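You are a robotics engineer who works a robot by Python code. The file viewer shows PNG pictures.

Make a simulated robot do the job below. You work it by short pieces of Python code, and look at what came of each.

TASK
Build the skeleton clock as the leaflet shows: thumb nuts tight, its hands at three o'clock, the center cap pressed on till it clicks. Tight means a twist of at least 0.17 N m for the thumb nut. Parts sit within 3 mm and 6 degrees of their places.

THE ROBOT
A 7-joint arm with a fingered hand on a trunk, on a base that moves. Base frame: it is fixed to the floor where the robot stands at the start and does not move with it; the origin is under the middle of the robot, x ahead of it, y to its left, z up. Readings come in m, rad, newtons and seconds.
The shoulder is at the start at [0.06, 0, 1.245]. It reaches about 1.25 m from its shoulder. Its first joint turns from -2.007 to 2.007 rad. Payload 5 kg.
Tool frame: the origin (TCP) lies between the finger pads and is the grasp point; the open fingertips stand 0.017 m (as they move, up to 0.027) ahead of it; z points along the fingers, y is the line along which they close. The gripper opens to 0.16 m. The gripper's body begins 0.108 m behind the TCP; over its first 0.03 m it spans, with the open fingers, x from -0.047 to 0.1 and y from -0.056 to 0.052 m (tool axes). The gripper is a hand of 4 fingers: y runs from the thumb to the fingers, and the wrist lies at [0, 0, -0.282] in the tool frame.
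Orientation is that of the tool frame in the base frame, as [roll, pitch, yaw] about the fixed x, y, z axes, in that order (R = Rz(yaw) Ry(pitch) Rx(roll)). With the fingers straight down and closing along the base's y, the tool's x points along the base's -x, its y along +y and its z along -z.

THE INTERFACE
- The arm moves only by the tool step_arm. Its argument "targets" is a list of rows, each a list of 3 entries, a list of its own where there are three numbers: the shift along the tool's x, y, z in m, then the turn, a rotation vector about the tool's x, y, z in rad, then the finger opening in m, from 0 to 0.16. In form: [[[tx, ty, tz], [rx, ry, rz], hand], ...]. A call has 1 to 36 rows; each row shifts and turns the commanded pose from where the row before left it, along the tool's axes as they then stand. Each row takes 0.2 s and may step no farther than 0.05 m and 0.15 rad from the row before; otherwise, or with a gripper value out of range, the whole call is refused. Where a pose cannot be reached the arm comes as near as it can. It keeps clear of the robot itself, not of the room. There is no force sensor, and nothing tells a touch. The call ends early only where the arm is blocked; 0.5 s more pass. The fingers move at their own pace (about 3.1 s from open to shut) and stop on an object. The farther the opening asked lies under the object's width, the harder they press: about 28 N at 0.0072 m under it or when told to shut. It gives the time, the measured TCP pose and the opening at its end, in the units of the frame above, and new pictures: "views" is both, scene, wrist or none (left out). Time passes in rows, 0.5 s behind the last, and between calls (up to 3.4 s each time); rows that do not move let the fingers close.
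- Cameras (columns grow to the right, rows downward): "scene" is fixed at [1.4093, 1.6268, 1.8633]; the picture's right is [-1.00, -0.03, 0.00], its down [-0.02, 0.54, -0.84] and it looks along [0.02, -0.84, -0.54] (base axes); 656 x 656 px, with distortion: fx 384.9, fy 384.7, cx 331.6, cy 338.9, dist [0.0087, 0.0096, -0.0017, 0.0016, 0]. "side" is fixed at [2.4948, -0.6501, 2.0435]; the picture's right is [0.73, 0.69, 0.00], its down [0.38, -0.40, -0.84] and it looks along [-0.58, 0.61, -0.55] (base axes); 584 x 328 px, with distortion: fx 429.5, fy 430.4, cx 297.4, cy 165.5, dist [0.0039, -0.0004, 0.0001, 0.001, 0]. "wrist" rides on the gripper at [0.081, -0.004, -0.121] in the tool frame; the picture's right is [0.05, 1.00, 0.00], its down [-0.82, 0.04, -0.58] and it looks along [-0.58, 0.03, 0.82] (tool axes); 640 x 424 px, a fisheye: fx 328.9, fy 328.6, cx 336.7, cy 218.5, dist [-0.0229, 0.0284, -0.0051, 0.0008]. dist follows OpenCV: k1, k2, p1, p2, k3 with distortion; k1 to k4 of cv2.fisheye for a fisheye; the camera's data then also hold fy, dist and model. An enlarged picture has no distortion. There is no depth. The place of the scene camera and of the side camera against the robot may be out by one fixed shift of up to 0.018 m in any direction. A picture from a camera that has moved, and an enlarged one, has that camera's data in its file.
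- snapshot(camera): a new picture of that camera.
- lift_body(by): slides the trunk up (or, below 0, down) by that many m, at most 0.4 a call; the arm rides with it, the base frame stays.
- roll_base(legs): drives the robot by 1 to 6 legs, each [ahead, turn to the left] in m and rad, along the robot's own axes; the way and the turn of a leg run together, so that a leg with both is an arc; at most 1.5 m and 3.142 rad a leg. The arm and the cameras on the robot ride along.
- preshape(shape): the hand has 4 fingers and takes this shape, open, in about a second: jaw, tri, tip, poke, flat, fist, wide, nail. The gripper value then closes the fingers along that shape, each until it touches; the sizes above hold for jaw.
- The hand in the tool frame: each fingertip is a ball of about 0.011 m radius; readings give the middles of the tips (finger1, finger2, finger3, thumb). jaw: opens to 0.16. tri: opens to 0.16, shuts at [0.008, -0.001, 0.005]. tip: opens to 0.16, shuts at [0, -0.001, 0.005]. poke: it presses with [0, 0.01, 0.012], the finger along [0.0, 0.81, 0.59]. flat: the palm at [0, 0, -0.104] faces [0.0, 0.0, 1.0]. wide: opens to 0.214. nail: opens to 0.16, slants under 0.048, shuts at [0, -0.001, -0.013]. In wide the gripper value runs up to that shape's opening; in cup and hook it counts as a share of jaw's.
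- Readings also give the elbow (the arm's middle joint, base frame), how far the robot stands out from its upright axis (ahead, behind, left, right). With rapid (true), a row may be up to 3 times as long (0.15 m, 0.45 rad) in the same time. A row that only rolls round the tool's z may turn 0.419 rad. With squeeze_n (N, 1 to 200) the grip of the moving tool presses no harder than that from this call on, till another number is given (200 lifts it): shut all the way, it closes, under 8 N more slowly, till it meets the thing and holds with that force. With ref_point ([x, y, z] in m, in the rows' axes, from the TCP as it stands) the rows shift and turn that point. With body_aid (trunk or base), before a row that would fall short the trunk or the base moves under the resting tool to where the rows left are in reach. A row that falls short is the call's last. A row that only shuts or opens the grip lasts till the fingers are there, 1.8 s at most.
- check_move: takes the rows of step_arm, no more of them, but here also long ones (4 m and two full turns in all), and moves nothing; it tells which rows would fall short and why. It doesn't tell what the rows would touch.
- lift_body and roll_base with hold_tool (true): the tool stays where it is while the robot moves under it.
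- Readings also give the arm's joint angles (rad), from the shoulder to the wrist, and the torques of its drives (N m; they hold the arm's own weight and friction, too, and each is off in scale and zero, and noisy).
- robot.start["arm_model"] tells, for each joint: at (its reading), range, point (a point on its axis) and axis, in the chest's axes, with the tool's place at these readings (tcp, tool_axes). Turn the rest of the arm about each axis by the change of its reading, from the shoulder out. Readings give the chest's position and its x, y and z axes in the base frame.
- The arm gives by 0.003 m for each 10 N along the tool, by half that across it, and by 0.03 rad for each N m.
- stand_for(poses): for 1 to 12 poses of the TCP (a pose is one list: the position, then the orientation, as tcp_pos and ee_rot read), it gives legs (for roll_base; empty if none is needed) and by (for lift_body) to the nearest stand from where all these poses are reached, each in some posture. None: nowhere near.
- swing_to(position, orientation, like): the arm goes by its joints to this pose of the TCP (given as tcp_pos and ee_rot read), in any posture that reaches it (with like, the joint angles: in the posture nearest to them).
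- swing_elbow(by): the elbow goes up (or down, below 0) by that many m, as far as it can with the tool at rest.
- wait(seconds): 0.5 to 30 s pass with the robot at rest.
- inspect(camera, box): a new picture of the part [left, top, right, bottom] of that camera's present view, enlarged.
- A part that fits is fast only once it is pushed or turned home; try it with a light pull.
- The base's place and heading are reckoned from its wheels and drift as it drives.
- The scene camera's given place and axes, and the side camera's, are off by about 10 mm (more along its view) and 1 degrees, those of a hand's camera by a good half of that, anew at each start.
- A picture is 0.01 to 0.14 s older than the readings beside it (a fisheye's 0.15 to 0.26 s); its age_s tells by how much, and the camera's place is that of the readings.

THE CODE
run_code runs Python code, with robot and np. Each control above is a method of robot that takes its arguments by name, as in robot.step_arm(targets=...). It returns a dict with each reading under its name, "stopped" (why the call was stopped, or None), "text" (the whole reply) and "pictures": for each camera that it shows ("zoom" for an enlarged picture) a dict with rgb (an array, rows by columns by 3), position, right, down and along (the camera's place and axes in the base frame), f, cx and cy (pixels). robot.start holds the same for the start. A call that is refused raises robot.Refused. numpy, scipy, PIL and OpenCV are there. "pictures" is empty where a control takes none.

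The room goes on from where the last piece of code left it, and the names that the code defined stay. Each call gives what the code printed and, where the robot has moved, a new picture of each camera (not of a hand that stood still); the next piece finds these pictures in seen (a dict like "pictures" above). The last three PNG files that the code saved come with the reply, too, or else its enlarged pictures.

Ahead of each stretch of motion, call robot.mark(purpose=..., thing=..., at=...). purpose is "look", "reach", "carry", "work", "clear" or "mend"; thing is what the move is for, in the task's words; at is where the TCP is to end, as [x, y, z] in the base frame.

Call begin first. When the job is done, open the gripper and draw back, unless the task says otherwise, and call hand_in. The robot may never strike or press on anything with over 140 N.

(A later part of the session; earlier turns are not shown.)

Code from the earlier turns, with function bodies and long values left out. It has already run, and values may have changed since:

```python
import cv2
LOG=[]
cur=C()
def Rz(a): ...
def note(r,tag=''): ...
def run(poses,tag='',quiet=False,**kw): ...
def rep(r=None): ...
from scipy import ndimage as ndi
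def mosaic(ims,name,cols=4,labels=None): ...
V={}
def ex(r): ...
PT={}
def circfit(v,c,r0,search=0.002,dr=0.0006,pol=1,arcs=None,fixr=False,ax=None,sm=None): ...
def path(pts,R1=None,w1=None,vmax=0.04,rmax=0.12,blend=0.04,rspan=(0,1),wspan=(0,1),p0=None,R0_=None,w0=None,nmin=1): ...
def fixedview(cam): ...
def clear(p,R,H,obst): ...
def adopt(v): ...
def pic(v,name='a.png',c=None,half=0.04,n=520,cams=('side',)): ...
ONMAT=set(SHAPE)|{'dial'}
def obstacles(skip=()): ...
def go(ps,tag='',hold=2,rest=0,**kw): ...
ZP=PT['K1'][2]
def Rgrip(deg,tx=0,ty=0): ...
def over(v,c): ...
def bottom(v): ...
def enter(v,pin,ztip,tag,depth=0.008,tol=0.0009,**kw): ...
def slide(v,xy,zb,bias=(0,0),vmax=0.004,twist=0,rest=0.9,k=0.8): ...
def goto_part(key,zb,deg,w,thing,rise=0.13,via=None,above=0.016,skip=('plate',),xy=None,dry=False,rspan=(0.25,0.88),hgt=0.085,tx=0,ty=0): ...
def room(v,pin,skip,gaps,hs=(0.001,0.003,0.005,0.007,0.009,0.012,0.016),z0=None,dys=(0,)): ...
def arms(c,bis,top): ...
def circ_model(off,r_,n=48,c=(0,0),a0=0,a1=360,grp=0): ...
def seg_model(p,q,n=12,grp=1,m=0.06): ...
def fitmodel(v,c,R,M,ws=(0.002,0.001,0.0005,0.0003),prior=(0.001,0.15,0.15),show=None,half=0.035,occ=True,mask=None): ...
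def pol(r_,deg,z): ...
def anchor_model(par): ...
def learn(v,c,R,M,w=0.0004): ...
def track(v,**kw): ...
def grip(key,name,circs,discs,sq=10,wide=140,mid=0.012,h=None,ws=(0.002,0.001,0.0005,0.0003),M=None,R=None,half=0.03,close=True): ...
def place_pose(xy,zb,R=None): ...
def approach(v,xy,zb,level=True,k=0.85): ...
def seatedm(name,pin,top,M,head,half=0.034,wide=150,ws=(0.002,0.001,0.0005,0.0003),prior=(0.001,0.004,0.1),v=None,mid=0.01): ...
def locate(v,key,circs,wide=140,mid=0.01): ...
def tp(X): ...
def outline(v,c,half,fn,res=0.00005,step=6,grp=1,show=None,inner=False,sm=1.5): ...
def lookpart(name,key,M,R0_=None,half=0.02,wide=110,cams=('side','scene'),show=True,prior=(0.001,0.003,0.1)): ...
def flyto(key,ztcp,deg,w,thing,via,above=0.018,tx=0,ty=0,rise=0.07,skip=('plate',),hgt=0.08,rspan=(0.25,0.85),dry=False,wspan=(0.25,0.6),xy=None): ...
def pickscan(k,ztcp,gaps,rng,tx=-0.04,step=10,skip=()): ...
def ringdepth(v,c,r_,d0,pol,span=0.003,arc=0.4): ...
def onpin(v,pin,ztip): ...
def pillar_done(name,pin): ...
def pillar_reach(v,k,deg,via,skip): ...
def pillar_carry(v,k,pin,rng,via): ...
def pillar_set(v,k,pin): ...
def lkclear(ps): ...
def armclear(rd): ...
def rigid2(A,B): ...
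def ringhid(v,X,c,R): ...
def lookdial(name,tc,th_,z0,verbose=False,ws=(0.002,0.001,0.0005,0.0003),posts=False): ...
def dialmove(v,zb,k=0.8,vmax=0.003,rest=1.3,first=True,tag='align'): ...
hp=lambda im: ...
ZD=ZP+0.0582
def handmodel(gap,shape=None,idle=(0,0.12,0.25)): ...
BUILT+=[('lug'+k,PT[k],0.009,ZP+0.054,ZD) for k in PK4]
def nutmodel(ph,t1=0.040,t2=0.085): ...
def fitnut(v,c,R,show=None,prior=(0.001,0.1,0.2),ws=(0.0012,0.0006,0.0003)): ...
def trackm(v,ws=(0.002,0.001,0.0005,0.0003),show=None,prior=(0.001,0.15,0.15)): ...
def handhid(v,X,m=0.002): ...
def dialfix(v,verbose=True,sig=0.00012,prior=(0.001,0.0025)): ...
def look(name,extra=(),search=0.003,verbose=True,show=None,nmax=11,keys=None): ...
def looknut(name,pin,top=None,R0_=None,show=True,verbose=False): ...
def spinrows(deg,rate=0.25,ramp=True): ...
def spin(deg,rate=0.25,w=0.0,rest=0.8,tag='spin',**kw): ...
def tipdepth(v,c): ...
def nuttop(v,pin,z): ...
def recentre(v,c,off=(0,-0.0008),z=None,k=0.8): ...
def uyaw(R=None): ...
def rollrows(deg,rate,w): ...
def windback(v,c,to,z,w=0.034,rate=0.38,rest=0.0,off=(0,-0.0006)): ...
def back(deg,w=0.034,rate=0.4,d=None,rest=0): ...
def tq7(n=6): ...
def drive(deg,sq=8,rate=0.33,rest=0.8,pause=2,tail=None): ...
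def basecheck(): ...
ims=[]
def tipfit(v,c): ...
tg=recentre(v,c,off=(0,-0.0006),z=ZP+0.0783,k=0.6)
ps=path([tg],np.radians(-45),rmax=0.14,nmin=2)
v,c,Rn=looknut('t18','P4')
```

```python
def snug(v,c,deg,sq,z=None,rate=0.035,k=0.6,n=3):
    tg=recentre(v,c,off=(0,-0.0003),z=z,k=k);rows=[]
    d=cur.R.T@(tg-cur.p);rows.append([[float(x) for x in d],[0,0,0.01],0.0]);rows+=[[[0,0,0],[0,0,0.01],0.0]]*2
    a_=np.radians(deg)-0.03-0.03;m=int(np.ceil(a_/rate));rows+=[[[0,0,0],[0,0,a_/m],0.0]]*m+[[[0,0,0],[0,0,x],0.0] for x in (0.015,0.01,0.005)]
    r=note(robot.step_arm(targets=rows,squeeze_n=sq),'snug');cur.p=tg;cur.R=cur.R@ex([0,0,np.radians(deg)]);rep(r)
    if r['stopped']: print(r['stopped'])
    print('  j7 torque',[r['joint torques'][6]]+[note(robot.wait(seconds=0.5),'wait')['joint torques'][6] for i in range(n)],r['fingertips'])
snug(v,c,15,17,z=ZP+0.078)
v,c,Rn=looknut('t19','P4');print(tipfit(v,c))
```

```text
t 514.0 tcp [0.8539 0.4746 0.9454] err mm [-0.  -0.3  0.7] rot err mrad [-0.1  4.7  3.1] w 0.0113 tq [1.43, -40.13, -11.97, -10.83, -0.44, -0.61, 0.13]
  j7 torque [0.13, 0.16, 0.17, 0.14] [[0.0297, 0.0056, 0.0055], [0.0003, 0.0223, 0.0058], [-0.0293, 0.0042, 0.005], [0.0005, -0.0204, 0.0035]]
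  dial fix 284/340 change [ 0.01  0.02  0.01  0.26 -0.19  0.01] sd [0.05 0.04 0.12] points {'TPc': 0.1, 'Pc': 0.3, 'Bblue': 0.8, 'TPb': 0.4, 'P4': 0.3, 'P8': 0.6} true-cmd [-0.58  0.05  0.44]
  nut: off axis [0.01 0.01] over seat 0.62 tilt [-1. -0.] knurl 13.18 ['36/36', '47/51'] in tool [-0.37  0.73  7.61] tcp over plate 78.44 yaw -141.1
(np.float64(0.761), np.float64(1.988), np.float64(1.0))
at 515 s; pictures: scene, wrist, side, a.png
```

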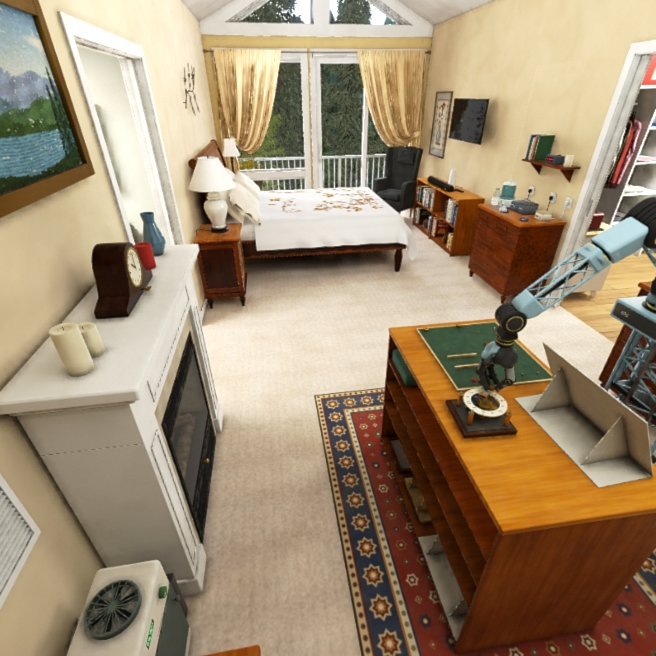

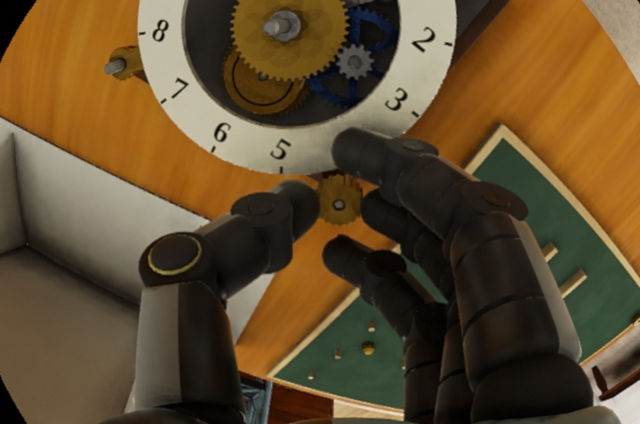

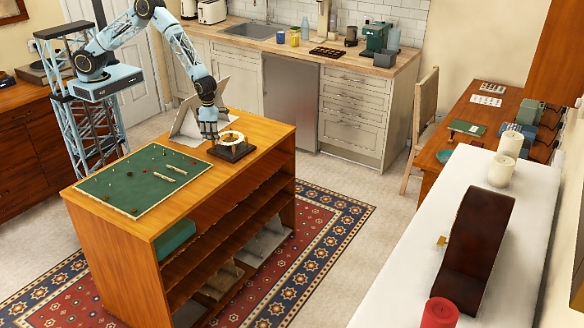

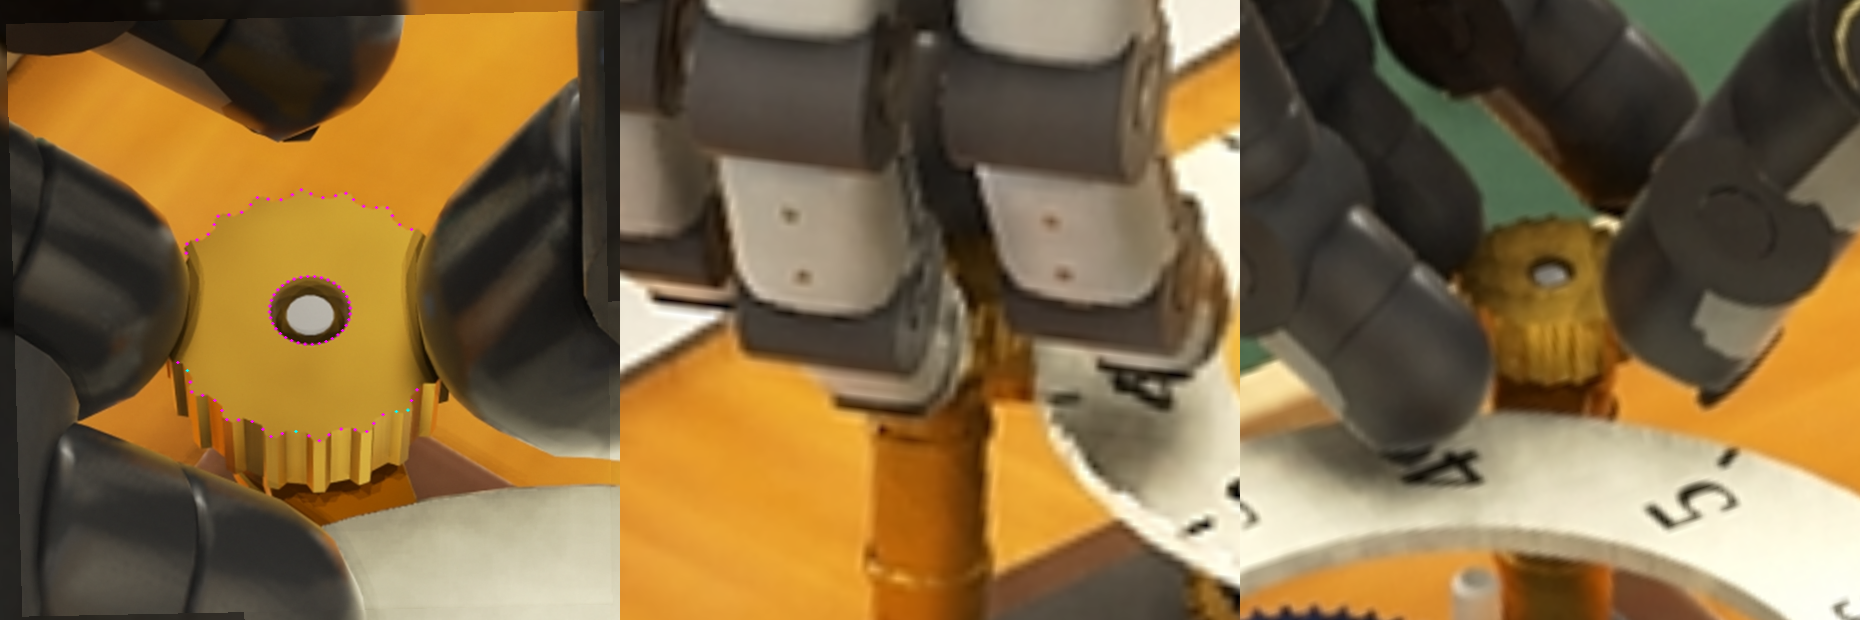

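```python
def nutpose(pin,psi,ty,zp,corr=(0,0)):
    R=Rgrip(psi,0,ty);return np.r_[PT[pin][:2]+corr,zp]-R@np.array([0,-0.0006,0.005]),R
def ringclear(p,R,gaps=(0.018,0.033),pin='P4'):
    ob=[o for o in obstacles(['plate',pin,'pil'+pin])];return [(round(b[0]*1e3,1),b[1]) for b in (clear(p,R,handmodel(g_)[0],ob) for g_ in gaps)]
for psi in (-98,-105,-120,-135,-142): print(psi,ringclear(*nutpose('P4',psi,0.17,ZP+0.0682)))
adopt(v);p1,R1=nutpose('P4',-104,0.17,ZP+0.0685)
ps=[(cur.p,cur.R,0.033)]+path([np.r_[p1[:2],cur.p[2]],p1],R1,0.033,w0=0.033,rmax=0.12,vmax=0.003,rspan=(0,0.45),blend=0.001) 
ps=[(cur.p,cur.R,0.033)]+path([np.r_[p1[:2],cur.p[2]-0.0005]],R1,0.033,w0=0.033,rmax=0.14)
ps+=path([p1],None,0.033,p0=ps[-1][0],R0_=R1,w0=0.033,vmax=0.003)
print(len(ps));r=go(ps,'regrip',hold=0,rest=1.0)
v,c,Rn=looknut('t20','P4',top=ZD+0.0125);print(tipfit(v,c))
```

```text
-98 [(np.float64(-0.3), 'ring'), (np.float64(-0.8), 'ring')]
-105 [(np.float64(1.4), 'ring'), (np.float64(1.4), 'ring')]
-120 [(np.float64(2.6), 'ring'), (np.float64(2.6), 'ring')]
-135 [(np.float64(2.4), 'ring'), (np.float64(2.6), 'ring')]
-142 [(np.float64(0.7), 'ring'), (np.float64(0.4), 'ring')]
10
t 520.2 tcp [0.8552 0.4721 0.9387] err mm [ 1.4 -1.3 -1.5] rot err mrad [-0.1 -0.6 -4.6] w 0.0338 tq [-0.14, -42.7, -3.67, -10.76, 0.25, 0.13, 0.08]
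  dial fix 227/324 change [ 0.01  0.03 -0.03 -0.18 -0.18 -0.16] sd [0.05 0.04 0.1 ] points {'TPc': 0.1, 'Pc': 0.3, 'P4': 0.1, 'Bblue': 0.9, 'TPb': 0.5, 'P1': 0.3, 'Bescape': 0.9, 'TPe': 0.6, 'hourh': 0.1} true-cmd [ 1.67 -1.52 -1.22]
  nut: off axis [-0.01 -0.04] over seat 0.57 tilt [-2.  0.] knurl 13.82 ['31/36', '74/80'] in tool [ 1.6  -2.61  1.72] tcp over plate 72.21 yaw -104.3
(np.float64(0.883), np.float64(2.002), np.float64(1.0))
at 520 s; pictures: scene, wrist, side, a.png
```

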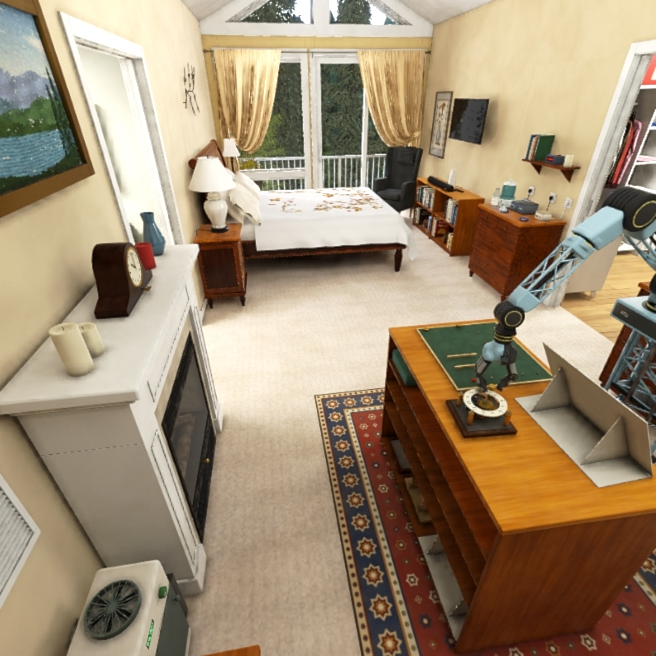

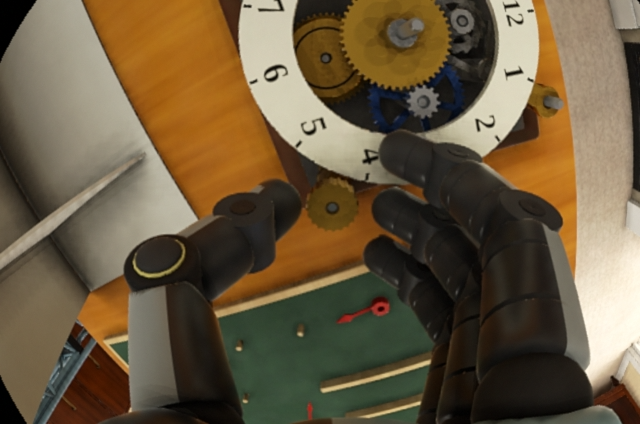

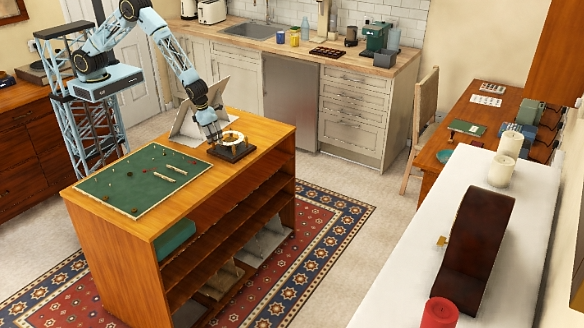

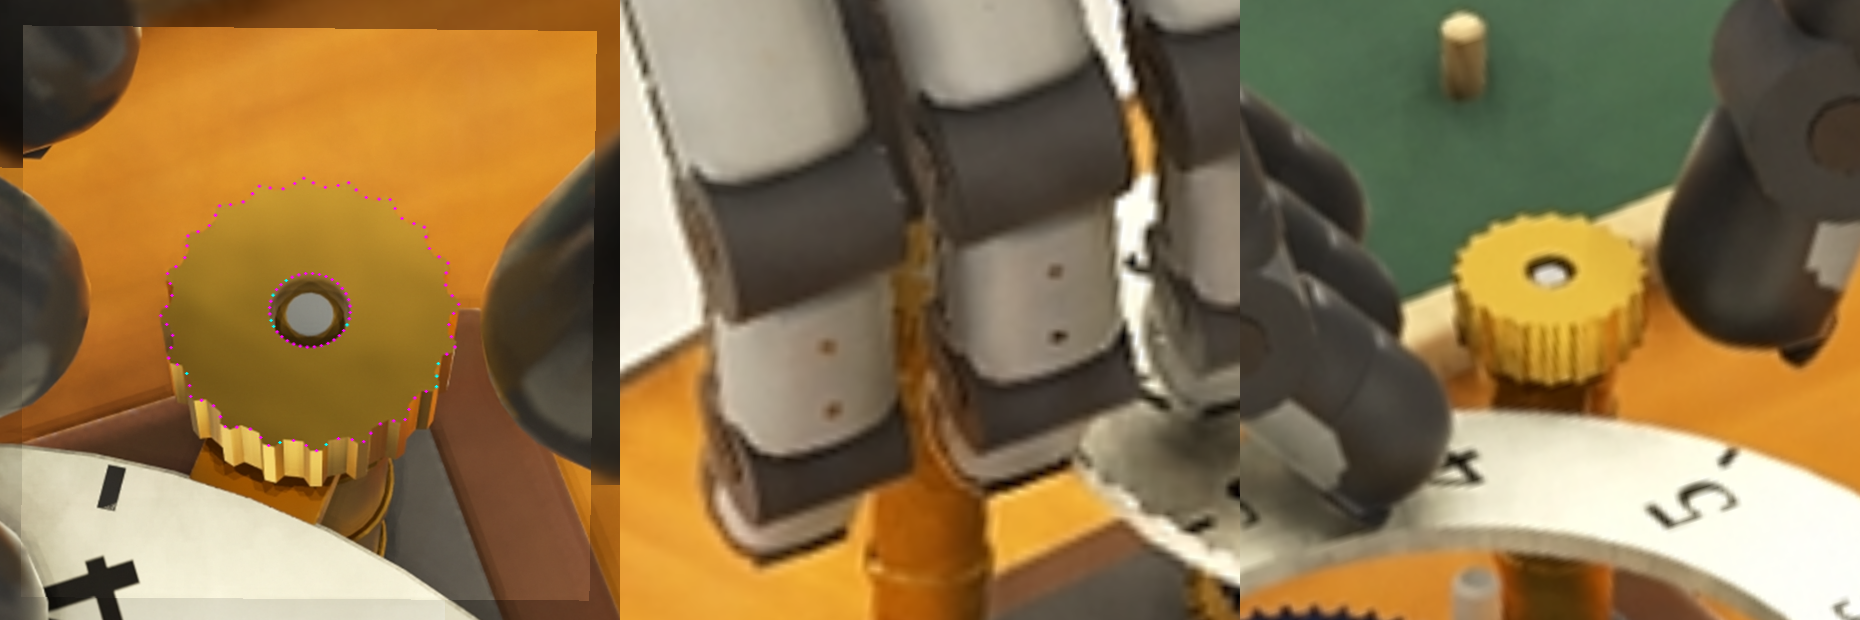

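```python
def tighten(v,pin,deg,sq=28,zp=ZP+0.068,k=0.7,rate=0.05,close=True,n=3):
    adopt(v);Q=np.array([0,-0.0006,0.005]);P=cur.p+cur.R@Q;A=np.r_[P[:2]+k*(PT[pin][:2]-P[:2]),zp];R=cur.R.copy();ps=[]
    if np.linalg.norm(A-P)>0.0005: ps.append((A-R@Q,R,cur.w))
    else: A=P
    if close: ps+=[(A-R@Q,R,0.0)]*3
    a_=np.radians(deg)-0.03;m=int(np.ceil(a_/rate));st=np.cumsum([a_/m]*m+[0.015,0.01,0.005])
    ps+=[(A-Rz(-s)@R@Q,Rz(-s)@R,0.0) for s in st]
    r=run(ps,'tighten',squeeze_n=sq)
    print('  j7 torque',[r['joint torques'][6]]+[note(robot.wait(seconds=0.5),'wait')['joint torques'][6] for i in range(n)],r['fingertips'])
tighten(v,'P4',25)
v,c,Rn=looknut('t21','P4',top=ZD+0.0125);print(tipfit(v,c))
```

```text
t 524.1 tcp [0.8504 0.4739 0.9385] err mm [-3.5  1.  -1.2] rot err mrad [-1.   2.6 13.8] w 0.0111 tq [1.83, -44.07, -10.4, -15.08, 0.33, -1.76, 0.15]
  j7 torque [0.15, 0.2, 0.18, 0.18] [[0.0294, -0.0048, 0.0008], [-0.0004, 0.0223, 0.0073], [-0.0294, -0.0031, 0.0011], [0.0002, -0.0188, 0.0033]]
  dial fix 247/280 change [ 0.01  0.14  0.31 -0.24  0.81 -0.39] sd [0.07 0.06 0.19] points {'P4': 0.4, 'Bblue': 1.3, 'TPb': 1.0} true-cmd [-4.02  0.46 -1.03]
  nut: off axis [-0.08 -0.05] over seat 0.42 tilt [-2.  4.] knurl 1.93 ['20/36', '41/56'] in tool [2.7  2.14 1.75] tcp over plate 71.9 yaw -128.8
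(np.float64(0.807), np.float64(2.028), np.float64(0.94))
at 526 s; pictures: scene, wrist, side, a.png
```

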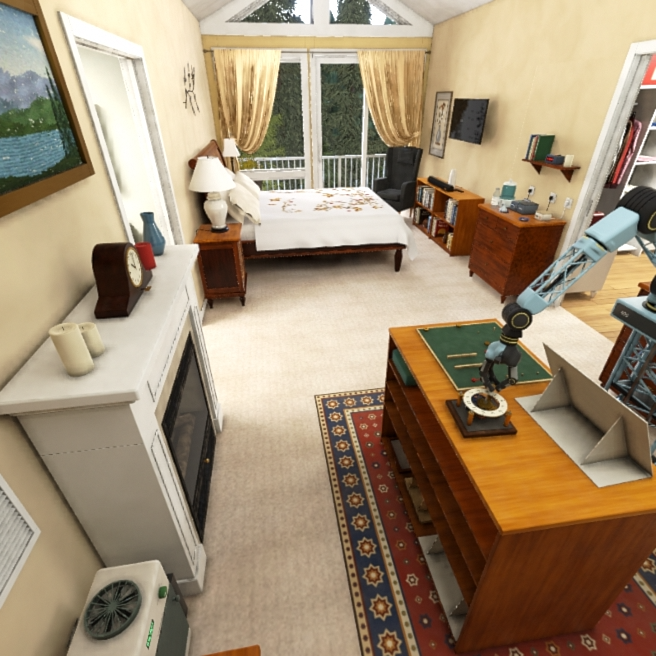

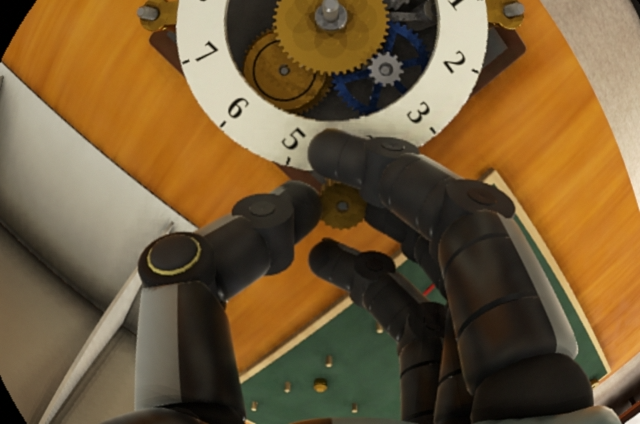

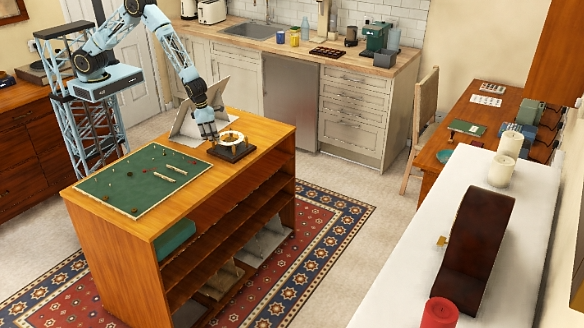

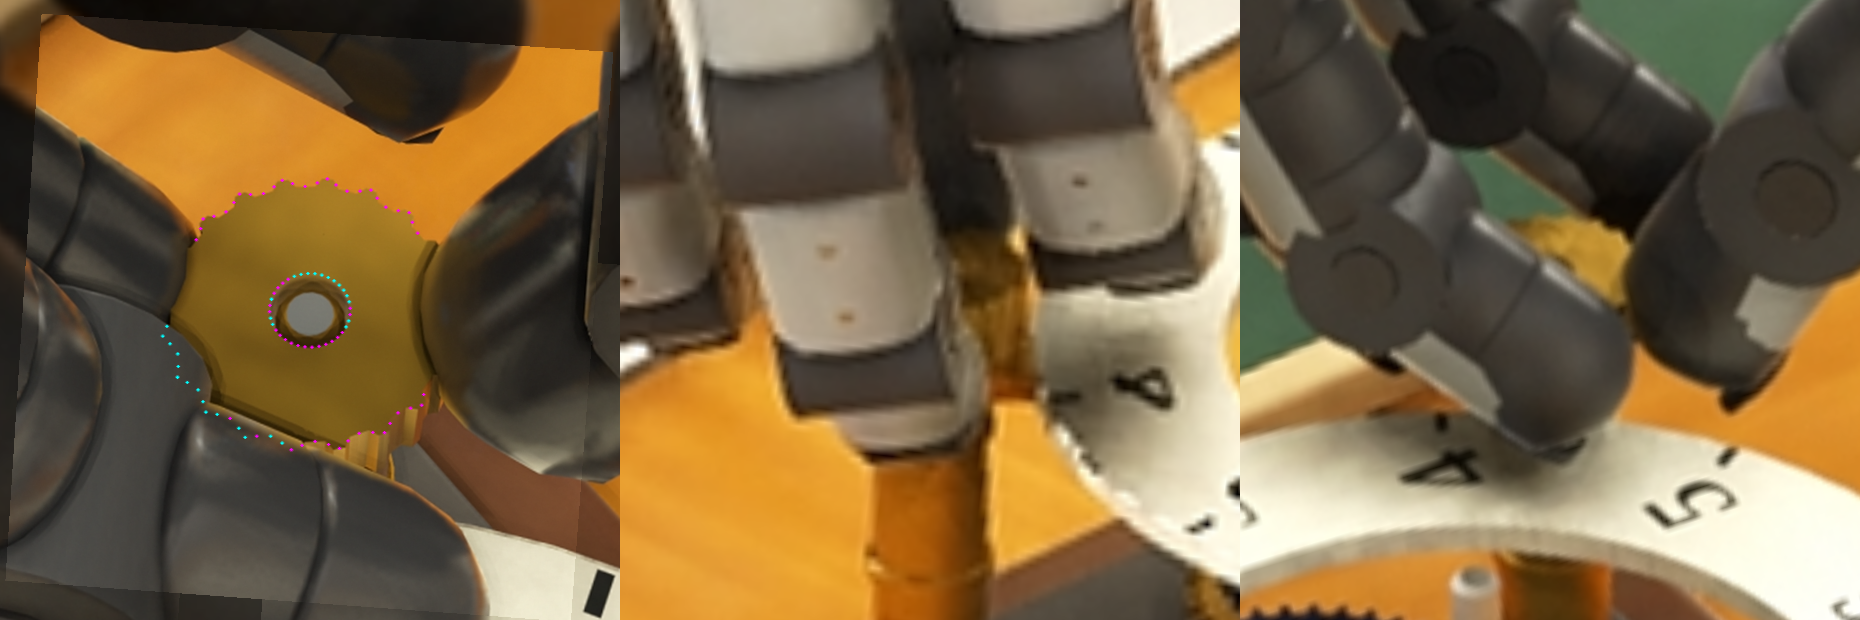

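```python
def nudge(steps,pin='P4',n=2):
    Q=np.array([0,-0.0006,0.005]);A=cur.p+cur.R@Q;R=cur.R.copy();ps=[(A-Rz(-s)@R@Q,Rz(-s)@R,0.0) for s in np.cumsum(steps)]
    r=run(ps,'nudge');T=[r['joint torques'][6]]+[note(robot.wait(seconds=0.5),'wait')['joint torques'][6] for i in range(n)];print('  j7',T);return T
for st in ([0.03,0.03],[0.015]*4,[0.07]):
    nudge(st)
    v,c,Rn=looknut('t22','P4',top=ZD+0.0125,show=False)
pic(v,c=c,cams=('side','scene'))
```

```text
t 526.3 tcp [0.8501 0.4741 0.9385] err mm [-3.7  1.2 -1.2] rot err mrad [-5.1  3.9 11.5] w 0.0112 tq [1.41, -44.37, -9.87, -16.33, 0.56, -2.02, 0.07]
  j7 [0.07, 0.18, 0.18]
  dial fix 199/280 change [-0.    0.04 -0.01  0.02 -0.24 -0.02] sd [0.06 0.04 0.09] points {'P4': 0.3, 'Bblue': 0.8, 'TPb': 0.5, 'P8': 0.5, 'nA': 0.1} true-cmd [-3.9   0.9  -1.25]
  nut: off axis [-0.04 -0.06] over seat 0.32 tilt [-2.  2.] knurl 1.97 ['24/36', '43/56'] in tool [2.49 2.24 1.59] tcp over plate 71.68 yaw -132.1
t 528.4 tcp [0.8504 0.4742 0.9387] err mm [-3.4  1.3 -1. ] rot err mrad [-7.   3.6  7.2] w 0.0112 tq [1.72, -43.43, -10.55, -15.02, 0.3, -1.69, 0.09]
  j7 [0.09, 0.17, 0.15]
  dial fix 170/306 change [-0.    0.05 -0.01  0.02 -0.26 -0.03] sd [0.06 0.04 0.1 ] points {'P4': 0.4, 'Bblue': 0.9, 'TPb': 0.5, 'P8': 0.6, 'nA': 0.2} true-cmd [-3.76  1.33 -1.26]
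  nut: off axis [-0.1  -0.09] over seat 0.18 tilt [-1.  2.] knurl 2.0 ['20/36', '43/55'] in tool [2.2  2.3  1.69] tcp over plate 71.67 yaw -135.8
t 530.0 tcp [0.8504 0.4753 0.9388] err mm [-3.3  2.4 -0.9] rot err mrad [-4.3 -1.8  7.8] w 0.0104 tq [1.78, -42.56, -10.8, -13.14, 0.06, -0.9, 0.08]
  j7 [0.08, 0.1, 0.1]
  dial fix 143/327 change [-0.01  0.03 -0.03  0.4  -0.29 -0.11] sd [0.05 0.04 0.13] points {'TPc': 0.2, 'Pc': 0.3, 'P4': 0.6, 'Bblue': 0.6, 'TPb': 0.1, 'P8': 0.8} true-cmd [-2.82  2.13 -0.96]
  nut: off axis [-0.16 -0.17] over seat -0.1 tilt [4. 2.] knurl 2.15 ['23/36', '42/53'] in tool [0.97 2.21 2.07] tcp over plate 71.97 yaw -139.8
at 531 s; pictures: scene, wrist, side, a.png
```

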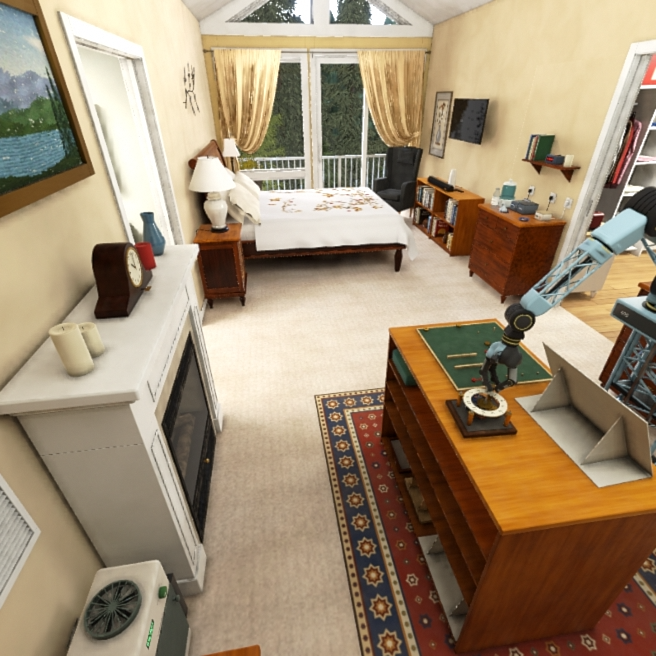

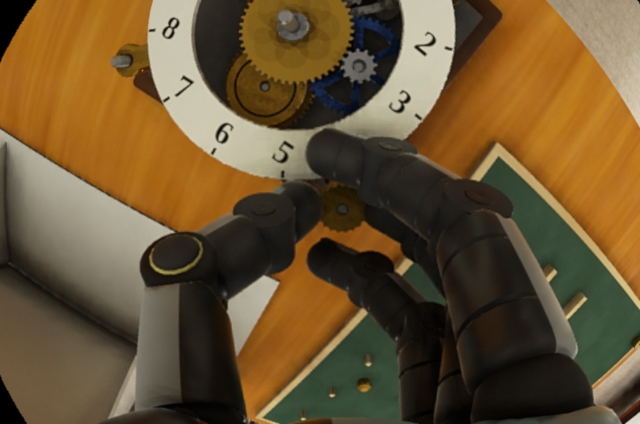

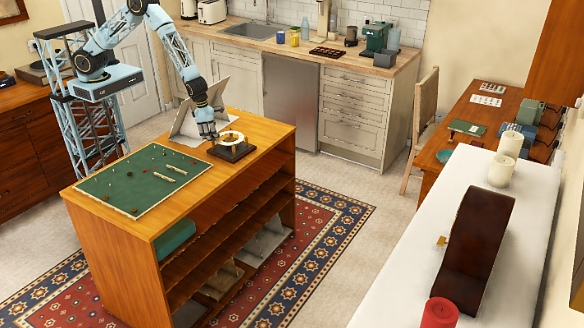

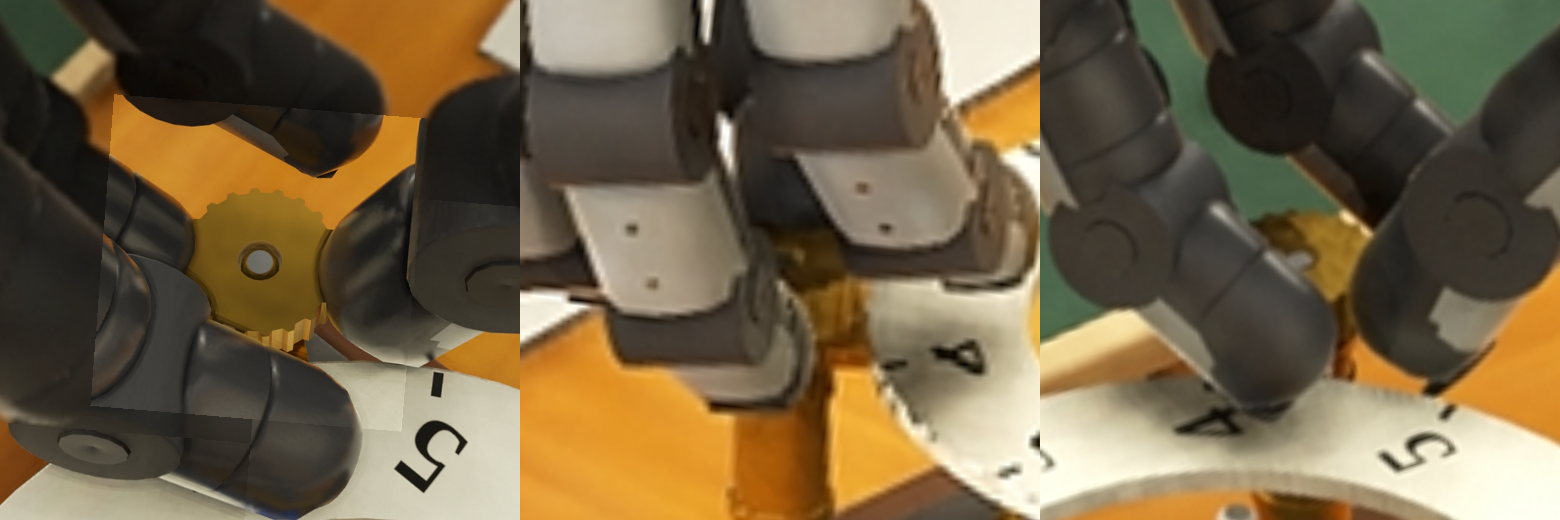

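```python
import inspect as _ins
def dump(names,fn):
    s=''
    for n in names:
        try: s+=_ins.getsource(globals()[n])+'\n'
        except Exception as e: s+='#ERR %s %s\n'%(n,e)
    open(fn,'w').write(s);print(fn,len(s))
import os
print(os.getcwd())
dump(['adopt','Rgrip','Rdown','uyaw','turn_to','fly','go','run','rows_from','note','rep','look','flyto','over','descend','trim','grip','carry','approach','feed','release','place_pose','bottom','lookheld','enter','onpin','slide'],'src1.txt')
dump(['looknut','fitnut','tipdepth','tipfit','recentre','spin','back','drive','snug','nutpose','ringclear','nudge','tq7','handmodel','handmodel_tip','handmodel_nail','clear','checkpath','obstacles','lookpart','seatedm','outline','fitmodel','circ_model','seg_model','learn','locate'],'src2.txt')
print(BUILT);print(ONMAT)
```

```text
t64(0.8638810525367885)), ('rail', array([0.9225, 0.2514, 0.8668]), 0.007, np.float64(0.8518810525367885), np.float64(0.8638810525367885)), ('rail', array([0.9486, 0.171 , 0.8668]), 0.007, np.float64(0.8518810525367885), np.float64(0.8638810525367885)), ('rail', array([0.9323, 0.2534, 0.8668]), 0.007, np.float64(0.8518810525367885), np.float64(0.8638810525367885)), ('rail', array([0.9584, 0.1729, 0.8668]), 0.007, np.float64(0.8518810525367885), np.float64(0.8638810525367885)), ('rail', array([0.9422, 0.2553, 0.8668]), 0.007, np.float64(0.8518810525367885), np.float64(0.8638810525367885)), ('ring', array([0.962 , 0.5494, 0.9538]), 0.0128, np.float64(0.9207328468172642), np.float64(0.9249328468172642)), ('ring', array([0.9617, 0.556 , 0.9538]), 0.0128, np.float64(0.9207328468172642), np.float64(0.9249328468172642)), ('ring', array([0.9607, 0.5624, 0.9538]), 0.0128, np.float64(0.9207328468172642), np.float64(0.9249328468172642)), ('ring', array([0.959 , 0.5688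, 0.9538]), 0.0128, np.float64(0.9207328468172642), np.float64(0.9249328468172642)), ('ring', array([0.9566, 0.5749, 0.9538]), 0.0128, np.float64(0.9207328468172642), np.float64(0.9249328468172642)), ('ring', array([0.9537, 0.5807, 0.9538]), 0.0128, np.float64(0.9207328468172642), np.float64(0.9249328468172642)), ('ring', array([0.9501, 0.5862, 0.9538]), 0.0128, np.float64(0.9207328468172642), np.float64(0.9249328468172642)), ('ring', array([0.946 , 0.5913, 0.9538]), 0.0128, np.float64(0.9207328468172642), np.float64(0.9249328468172642)), ('ring', array([0.9413, 0.5959, 0.9538]), 0.0128, np.float64(0.9207328468172642), np.float64(0.9249328468172642)), ('ring', array([0.9363, 0.6   , 0.9538]), 0.0128, np.float64(0.9207328468172642), np.float64(0.9249328468172642)), ('ring', array([0.9308, 0.6036, 0.9538]), 0.0128, np.float64(0.9207328468172642), np.float64(0.9249328468172642)), ('ring', array([0.9249, 0.6065, 0.9538]), 0.0128, np.float64(0.9207328468172642), np.float64(0.9249328468172642)), ('ring', array([0.9188, 0.6089, 0.9538]), 0.0128, np.float64(0.9207328468172642), np.float64(0.9249328468172642)), ('ring', array([0.9125, 0.6106, 0.9538]), 0.0128, np.float64(0.9207328468172642), np.float64(0.9249328468172642)), ('ring', array([0.9061, 0.6116, 0.9538]), 0.0128, np.float64(0.9207328468172642), np.float64(0.9249328468172642)), ('ring', array([0.8995, 0.6119, 0.9538]), 0.0128, np.float64(0.9207328468172642), np.float64(0.9249328468172642)), ('ring', array([0.893 , 0.6116, 0.9538]), 0.0128, np.float64(0.9207328468172642), np.float64(0.9249328468172642)), ('ring', array([0.8865, 0.6106, 0.9538]), 0.0128, np.float64(0.9207328468172642), np.float64(0.9249328468172642)), ('ring', array([0.8802, 0.6089, 0.9538]), 0.0128, np.float64(0.9207328468172642), np.float64(0.9249328468172642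)), ('ring', array([0.8741, 0.6065, 0.9538]), 0.0128, np.float64(0.9207328468172642), np.float64(0.9249328468172642)), ('ring', array([0.8683, 0.6036, 0.9538]), 0.0128, np.float64(0.9207328468172642), np.float64(0.9249328468172642)), ('ring', array([0.8628, 0.6   , 0.9538]), 0.0128, np.float64(0.9207328468172642), np.float64(0.9249328468172642)), ('ring', array([0.8577, 0.5959, 0.9538]), 0.0128, np.float64(0.9207328468172642), np.float64(0.9249328468172642)), ('ring', array([0.8531, 0.5913, 0.9538]), 0.0128, np.float64(0.9207328468172642), np.float64(0.9249328468172642)), ('ring', array([0.849 , 0.5862, 0.9538]), 0.0128, np.float64(0.9207328468172642), np.float64(0.9249328468172642)), ('ring', array([0.8454, 0.5807, 0.9538]), 0.0128, np.float64(0.9207328468172642), np.float64(0.9249328468172642)), ('ring', array([0.8424, 0.5749, 0.9538]), 0.0128, np.float64(0.9207328468172642), np.float64(0.9249328468172642)), ('ring', array([0.8401, 0.5688, 0.9538]), 0.0128, np.float64(0.9207328468172642), np.float64(0.9249328468172642)), ('ring', array([0.8384, 0.5624, 0.9538]), 0.0128, np.float64(0.9207328468172642), np.float64(0.9249328468172642)), ('ring', array([0.8374, 0.556 , 0.9538]), 0.0128, np.float64(0.9207328468172642), np.float64(0.9249328468172642)), ('ring', array([0.837 , 0.5494, 0.9538]), 0.0128, np.float64(0.9207328468172642), np.float64(0.9249328468172642)), ('ring', array([0.8374, 0.5429, 0.9538]), 0.0128, np.float64(0.9207328468172642), np.float64(0.9249328468172642)), ('ring', array([0.8384, 0.5365, 0.9538]), 0.0128, np.float64(0.9207328468172642), np.float64(0.9249328468172642)), ('ring', array([0.8401, 0.5301, 0.9538]), 0.0128, np.float64(0.9207328468172642), np.float64(0.9249328468172642)), ('ring', array([0.8424, 0.524 , 0.9538]), 0.0128, np.float64(0.9207328468172642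), np.float64(0.9249328468172642)), ('ring', array([0.8454, 0.5182, 0.9538]), 0.0128, np.float64(0.9207328468172642), np.float64(0.9249328468172642)), ('ring', array([0.849 , 0.5127, 0.9538]), 0.0128, np.float64(0.9207328468172642), np.float64(0.9249328468172642)), ('ring', array([0.8531, 0.5076, 0.9538]), 0.0128, np.float64(0.9207328468172642), np.float64(0.9249328468172642)), ('ring', array([0.8577, 0.503 , 0.9538]), 0.0128, np.float64(0.9207328468172642), np.float64(0.9249328468172642)), ('ring', array([0.8628, 0.4989, 0.9538]), 0.0128, np.float64(0.9207328468172642), np.float64(0.9249328468172642)), ('ring', array([0.8683, 0.4953, 0.9538]), 0.0128, np.float64(0.9207328468172642), np.float64(0.9249328468172642)), ('ring', array([0.8741, 0.4924, 0.9538]), 0.0128, np.float64(0.9207328468172642), np.float64(0.9249328468172642)), ('ring', array([0.8802, 0.49  , 0.9538]), 0.0128, np.float64(0.9207328468172642), np.float64(0.9249328468172642)), ('ring', array([0.8865, 0.4883, 0.9538]), 0.0128, np.float64(0.9207328468172642), np.float64(0.9249328468172642)), ('ring', array([0.893 , 0.4873, 0.9538]), 0.0128, np.float64(0.9207328468172642), np.float64(0.9249328468172642)), ('ring', array([0.8995, 0.4869, 0.9538]), 0.0128, np.float64(0.9207328468172642), np.float64(0.9249328468172642)), ('ring', array([0.9061, 0.4873, 0.9538]), 0.0128, np.float64(0.9207328468172642), np.float64(0.9249328468172642)), ('ring', array([0.9125, 0.4883, 0.9538]), 0.0128, np.float64(0.9207328468172642), np.float64(0.9249328468172642)), ('ring', array([0.9188, 0.49  , 0.9538]), 0.0128, np.float64(0.9207328468172642), np.float64(0.9249328468172642)), ('ring', array([0.9249, 0.4924, 0.9538]), 0.0128, np.float64(0.9207328468172642), np.float64(0.9249328468172642)), ('ring', array([0.9308, 0.4953, 0.9538]),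 0.0128, np.float64(0.9207328468172642), np.float64(0.9249328468172642)), ('ring', array([0.9363, 0.4989, 0.9538]), 0.0128, np.float64(0.9207328468172642), np.float64(0.9249328468172642)), ('ring', array([0.9413, 0.503 , 0.9538]), 0.0128, np.float64(0.9207328468172642), np.float64(0.9249328468172642)), ('ring', array([0.946 , 0.5076, 0.9538]), 0.0128, np.float64(0.9207328468172642), np.float64(0.9249328468172642)), ('ring', array([0.9501, 0.5127, 0.9538]), 0.0128, np.float64(0.9207328468172642), np.float64(0.9249328468172642)), ('ring', array([0.9537, 0.5182, 0.9538]), 0.0128, np.float64(0.9207328468172642), np.float64(0.9249328468172642)), ('ring', array([0.9566, 0.524 , 0.9538]), 0.0128, np.float64(0.9207328468172642), np.float64(0.9249328468172642)), ('ring', array([0.959 , 0.5301, 0.9538]), 0.0128, np.float64(0.9207328468172642), np.float64(0.9249328468172642)), ('ring', array([0.9607, 0.5365, 0.9538]), 0.0128, np.float64(0.9207328468172642), np.float64(0.9249328468172642)), ('ring', array([0.9617, 0.5429, 0.9538]), 0.0128, np.float64(0.9207328468172642), np.float64(0.9249328468172642)), ('lugP1', array([0.9778, 0.5099, 0.9367]), 0.009, np.float64(0.9207328468172642), np.float64(0.9249328468172642)), ('lugP4', array([0.8535, 0.4743, 0.9367]), 0.009, np.float64(0.9207328468172642), np.float64(0.9249328468172642)), ('lugP8', array([0.8347, 0.609 , 0.9367]), 0.009, np.float64(0.9207328468172642), np.float64(0.9249328468172642)), ('lugP11', array([0.9639, 0.6089, 0.9368]), 0.009, np.float64(0.9207328468172642), np.float64(0.9249328468172642))]
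{'nD', 'cap', 'nA', 'minh', 'nB', 'hourh'}
at 531 s; pictures: none, as the robot has not moved
```

View /workdir/runs/start0/src1.txt

```text
     1	def adopt(v): cur.p=v.tp.copy();cur.R=v.tR.copy()
     2	
     3	def Rgrip(deg,tx=0,ty=0): return Rdown(np.radians(deg))@ex([tx,ty,0])
     4	
     5	def Rdown(yaw): # yaw 0: camera on the robot side, fingers close along base y
     6	    return Rz(yaw)@np.diag([-1.,1.,-1.])
     7	
     8	def uyaw(R=None):
     9	    a_=yaw(R);j=cur.last['joint angles'][6]
    10	    return a_-360 if (a_>60 and j>0.5) else a_+360 if (a_<-150 and j<-1.5) else a_
    11	
    12	def turn_to(deg,R=None):
    13	    R=Rdown(np.radians(deg)) if R is None else R
    14	    return (np.radians(deg-uyaw()),R)
    15	
    16	def fly(pts,R1=None,w1=None,vmax=0.042,rmax=0.13,blend=0.05,rspan=(0,1),wspan=(0,1),v0=0.006,v1=0.004,acc=0.008,dec=0.007,p0=None,R0_=None,w0=None):
    17	    """like path, but the speed grows from v0 and falls to v1 (m a row) at a set rate"""
    18	    fine=path(pts,R1,w1,vmax=0.001,rmax=0.004,blend=blend,rspan=rspan,wspan=wspan,p0=p0,R0_=R0_,w0=w0)
    19	    fine=[(cur.p if p0 is None else p0,cur.R if R0_ is None else R0_,cur.w if w0 is None else w0)]+fine
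    20	    P=np.array([f[0] for f in fine]);ds=np.linalg.norm(np.diff(P,axis=0),axis=1);L=np.r_[0,np.cumsum(ds)]
    21	    dr=np.array([np.linalg.norm(rv(fine[i][1].T@fine[i+1][1])) for i in range(len(ds))]);m=(L[1:]+L[:-1])/2
    22	    vel=np.minimum(vmax,np.minimum(np.sqrt(v0**2+2*acc*m),np.sqrt(v1**2+2*dec*(L[-1]-m))))
    23	    T_=np.r_[0,np.cumsum(np.maximum(ds/vel,dr/rmax))];n=max(1,int(np.ceil(T_[-1])))
    24	    idx=[min(len(fine)-1,int(np.searchsorted(T_,T_[-1]*i/n-1e-9))) for i in range(1,n+1)];idx[-1]=len(fine)-1
    25	    return [fine[i] for i in idx]
    26	
    27	def go(ps,tag='',hold=2,rest=0,**kw):
    28	    r=run(ps+[ps[-1]]*hold,tag,quiet=bool(rest),**kw)
    29	    if rest and not r['stopped']: r=note(robot.wait(seconds=rest),'wait');rep(r)
    30	    return r
    31	
    32	def run(poses,tag='',quiet=False,**kw):
    33	    for k in range(0,len(poses),36):
    34	        ch=poses[k:k+36]
    35	        r=robot.step_arm(targets=rows_from(ch),**kw); note(r,tag)
    36	        cur.p,cur.R,cur.w=np.array(ch[-1][0],float),ch[-1][1],ch[-1][2]
    37	        if r['stopped']: print('STOPPED',r['stopped']); print(r['text']); break
    38	    if not quiet: rep(r)
    39	    return r
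    40	
    41	def rows_from(poses,p=None,R=None):
    42	    p=cur.p if p is None else p; R=cur.R if R is None else R; out=[]
    43	    for q,Q,w in poses:
    44	        out.append([[float(x) for x in R.T@(q-p)],[float(x) for x in Rot.from_matrix(R.T@Q).as_rotvec()],float(w)]); p,R=q,Q
    45	    return out
    46	
    47	def note(r,tag=''):
    48	    cur.last=r; LOG.append((tag,r)); return r
    49	
    50	def rep(r=None):
    51	    r=r or cur.last; p,R=meas(r)
    52	    print('t',r['time_s'],'tcp',p,'err mm',np.round((p-cur.p)*1000,1),'rot err mrad',np.round(Rot.from_matrix(R@cur.R.T).as_rotvec()*1000,1),'w',r['width'],'tq',r['joint torques'])
    53	
    54	def look(name,extra=(),search=0.003,verbose=True,show=None,nmax=11,keys=None):
    55	    v0=newview(name);keys=[k for k in (keys or sorted(ACT)) if not ringhid(v0,PT[k],Cdw,Rdw)]
    56	    v=_look(name,extra,search,verbose,show,nmax,keys)
    57	    if np.linalg.norm((v.tp-PT['Pc'])[:2])<0.13: dialfix(v)
    58	    return v
    59	
    60	def flyto(key,ztcp,deg,w,thing,via,above=0.018,tx=0,ty=0,rise=0.07,skip=('plate',),hgt=0.08,rspan=(0.25,0.85),dry=False,wspan=(0.25,0.6),xy=None):
    61	    """ztcp: height of the TCP at the grip"""
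    62	    R=Rgrip(deg,tx,ty);g=np.r_[(POS.get(key,PT[key])[:2] if xy is None else xy)-(R@PINCH)[:2],ztcp]
    63	    ps=fly([cur.p+[0,0,rise]]+via+[g+[0,0,max(hgt,above+0.04)],g+[0,0,above]],turn_to(deg,R),w,rspan=rspan,wspan=wspan,v0=0.006,blend=0.04)
    64	    checkpath(ps,skip=skip);txt=robot.check_move(targets=rows_from(ps[:36]))['text'].split('\n')[0];print(txt)
    65	    if dry or 'every row' not in txt: return None
    66	    robot.mark(purpose='reach',thing=thing,at=list(g))
    67	    r=go(ps,'to '+key,hold=0,rest=1.3);print(r['joint angles']);return r
    68	
    69	def over(v,c):
    70	    P=v.tp+v.tR@PINCH;d=v.tR.T@(np.r_[c[:2],P[2]]-P);f=np.array(v.read['fingertips'])[[1,3]]@v.tR.T+v.tp
    71	    print('part off the pinch (tool x,y) mm',np.round(d[:2]*1e3,2),'pinch over top',round((P[2]-c[2])*1e3,2),'balls (read) over top',np.round((f[:,2]-c[2])*1e3,1),'tilt',np.round(v.tR[:2,2]*1e3,1));return d
    72	
    73	def descend(v,c,z,R=None,w=None,k=0.8,vmax=0.005,skip=None):
    74	    adopt(v);R=cur.R if R is None else R;tg=np.r_[c[:2],z]-R@PINCH;tg[:2]=cur.p[:2]+(tg-cur.p)[:2]*k;dz=cur.p[2]-tg[2]
    75	    ps=path([tg+[0,0,dz*0.55],tg] if dz>0.004 else [tg],R,w,vmax=vmax,blend=0.003,rspan=(0,0.6),wspan=(0,0.5),nmin=2)
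    76	    if skip: checkpath(ps,skip)
    77	    return go(ps,'down',hold=0,rest=1.2)
    78	
    79	def trim(v,c,z,k=0.75,thr=0.0006):
    80	    adopt(v);tg=np.r_[c[:2],z]-cur.R@PINCH;d=tg-cur.p
    81	    if np.linalg.norm(d)>thr: go([(cur.p+d*[k,k,1],cur.R,cur.w)],'trim',hold=0,rest=0.7)
    82	
    83	def grip(key,name,circs,discs,sq=10,wide=140,mid=0.012,h=None,ws=(0.002,0.001,0.0005,0.0003),M=None,R=None,half=0.03,close=True):
    84	    c=POS.get(key,PT[key])
    85	    if close: r=go([(cur.p,cur.R,0.0)],'close',hold=0,rest=0.6,squeeze_n=sq);print(r['fingertips'])
    86	    ACT.discard(key);ONMAT.discard(key);held.on=False
    87	    v=look(name,extra=[c],verbose=False);held.key=key;held.wide=wide;held.mid=mid;held.M=M;held.half=half
    88	    if wide: v.shoot(c-[0,0,mid],wide)
    89	    held.c=v.tR.T@(c-v.tp);held.a=v.tR.T@np.array([0,0,1.]);held.h=h or PT[key][2]-ZM;held.circs=circs;held.discs=discs;held.on=True
    90	    if M is not None: held.R=v.tR.T@R
    91	    sh=[];track(v,show=sh,ws=ws);status(v,c,ZM);print('  top in tool',np.round(held.c*1e3,2))
    92	    for cam in ('side','scene'):
    93	        f=fixedview(cam);f.shoot(c);sh.append(f.virt(c-[0,0,0.008],0.05,520))
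    94	    mosaic(sh,'a.png');return v
    95	
    96	def carry(v,xy,zb,deg,thing,via=None,ztop=1.005,skip=('plate',),rspan=(0.15,0.8),final=None,dry=False):
    97	    adopt(v);tg,Rt=place_pose(xy,zb,Rdown(np.radians(deg)));top=max(ztop,tg[2]+0.03)
    98	    via=[[0.85,0.30,top]] if via is None else via
    99	    ps=fly([np.r_[cur.p[:2],min(top,cur.p[2]+0.11)]]+via+[np.r_[tg[:2],top+0.02],tg],turn_to(deg,Rt),rspan=rspan,v0=0.005,vmax=0.038,acc=0.006,dec=0.005,blend=0.045)
   100	    checkpath(ps,skip);txt=robot.check_move(targets=rows_from(ps[:36]))['text'].split('\n')[0];print(txt)
   101	    if dry or 'every row' not in txt: return None
   102	    robot.mark(purpose='carry',thing=thing,at=list(final if final is not None else tg))
   103	    r=go(ps,'carry',hold=0,rest=1.4);print(r['joint angles']);return r
   104	
   105	def approach(v,xy,zb,level=True,k=0.85):
   106	    adopt(v);b=bottom(v);aim=b[:2]+(np.array(xy[:2])-b[:2])*k;tg,Rt=place_pose(aim,zb)
   107	    if not level or np.linalg.norm(rv(Rt@cur.R.T))<0.012: Rt=cur.R;tg=np.r_[aim,zb]-Rt@(held.c-held.a*held.h)
   108	    return go(path([tg],Rt,vmax=0.003,nmin=2),'align',hold=0,rest=1.4)
   109	
   110	def feed(v,xy,zb,bias=(0,0),vmax=0.003,twist=0,k=0.7):
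   111	    adopt(v);b=bottom(v);aim=b[:2]+(np.array(xy[:2])+bias-b[:2])*k;tg=np.r_[aim,zb]-cur.R@(held.c-held.a*held.h)
   112	    m=tg.copy();m[2]=cur.p[2]-0.0005
   113	    return go([(m,cur.R,cur.w)]+path([tg],twist or None,p0=m,vmax=vmax),'feed',hold=0,rest=1.0)
   114	
   115	def release(thing,w):
   116	    robot.mark(purpose='clear',thing=thing,at=list(cur.p+[0,0,0.1]))
   117	    r=go([(cur.p,cur.R,w)],'open',hold=0,rest=0.5);held.on=False;return r
   118	
   119	def place_pose(xy,zb,R=None):
   120	    if getattr(held,'head',None) is not None: R=Rz(np.radians(held.head))@held.R.T
   121	    else:
   122	        R=cur.R if R is None else R;a=R@held.a;R=ex(np.cross(a,[0,0,1.]))@R
   123	    return np.r_[xy[:2],zb]-R@(held.c-held.a*held.h),R
   124	
   125	def bottom(v): return v.tp+v.tR@(held.c-held.a*held.h)
   126	
   127	def lookheld(name,xy,z0,verbose=False,**kw):
   128	    v=look(name,extra=[cur.p+cur.R@held.c],verbose=verbose)
   129	    if held.wide: v.shoot(v.tp+v.tR@(held.c-held.a*held.mid),held.wide)
   130	    sh=[];track(v,show=sh,**kw);b=status(v,xy,z0);print('  landmarks',len(v.obs),'top off axis',np.round((v.tp+v.tR@held.c-np.r_[xy[:2],0])[:2]*1e3,2))
   131	    c=v.tp+v.tR@(held.c-held.a*held.h*0.6);ims=sh
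   132	    for cam in ('side','scene'):
   133	        f=fixedview(cam);f.shoot(c);ims.append(f.virt(c,0.05,520))
   134	    mosaic(ims,'a.png',3);return v
   135	
   136	def enter(v,pin,ztip,tag,depth=0.008,tol=0.0009,**kw):
   137	    for i in range(3):
   138	        r=approach(v,PT[pin],ztip+(0.0025 if i==0 else 0.0018));v=lookheld(tag+'a%d'%i,PT[pin],ztip,**kw)
   139	        if np.linalg.norm((bottom(v)-PT[pin])[:2])<tol: break
   140	    else: print('not aligned');return v
   141	    r=feed(v,PT[pin],ztip-depth);return lookheld(tag+'f',PT[pin],ztip,**kw)
   142	
   143	def onpin(v,pin,ztip):
   144	    b=bottom(v);return np.linalg.norm((b-PT[pin])[:2])<0.0011 and b[2]<ztip-0.005
   145	
   146	def slide(v,xy,zb,bias=(0,0),vmax=0.004,twist=0,rest=0.9,k=0.8):
   147	    adopt(v);t=np.clip((held.c[2]-PINCH[2])/held.a[2],0,held.h);q=held.c-held.a*t;P=cur.p+cur.R@q
   148	    aim=P[:2]+(np.array(xy[:2])+bias-P[:2])*k;tg=np.r_[aim,zb+held.h-t]-cur.R@q;m=tg.copy();m[2]=max(tg[2],cur.p[2]-0.004)
   149	    return go(path([m,tg] if m[2]>tg[2]+1e-4 else [tg],twist or None,vmax=vmax,blend=0.002),'slide',hold=0,rest=rest)
   150	
   151	
```

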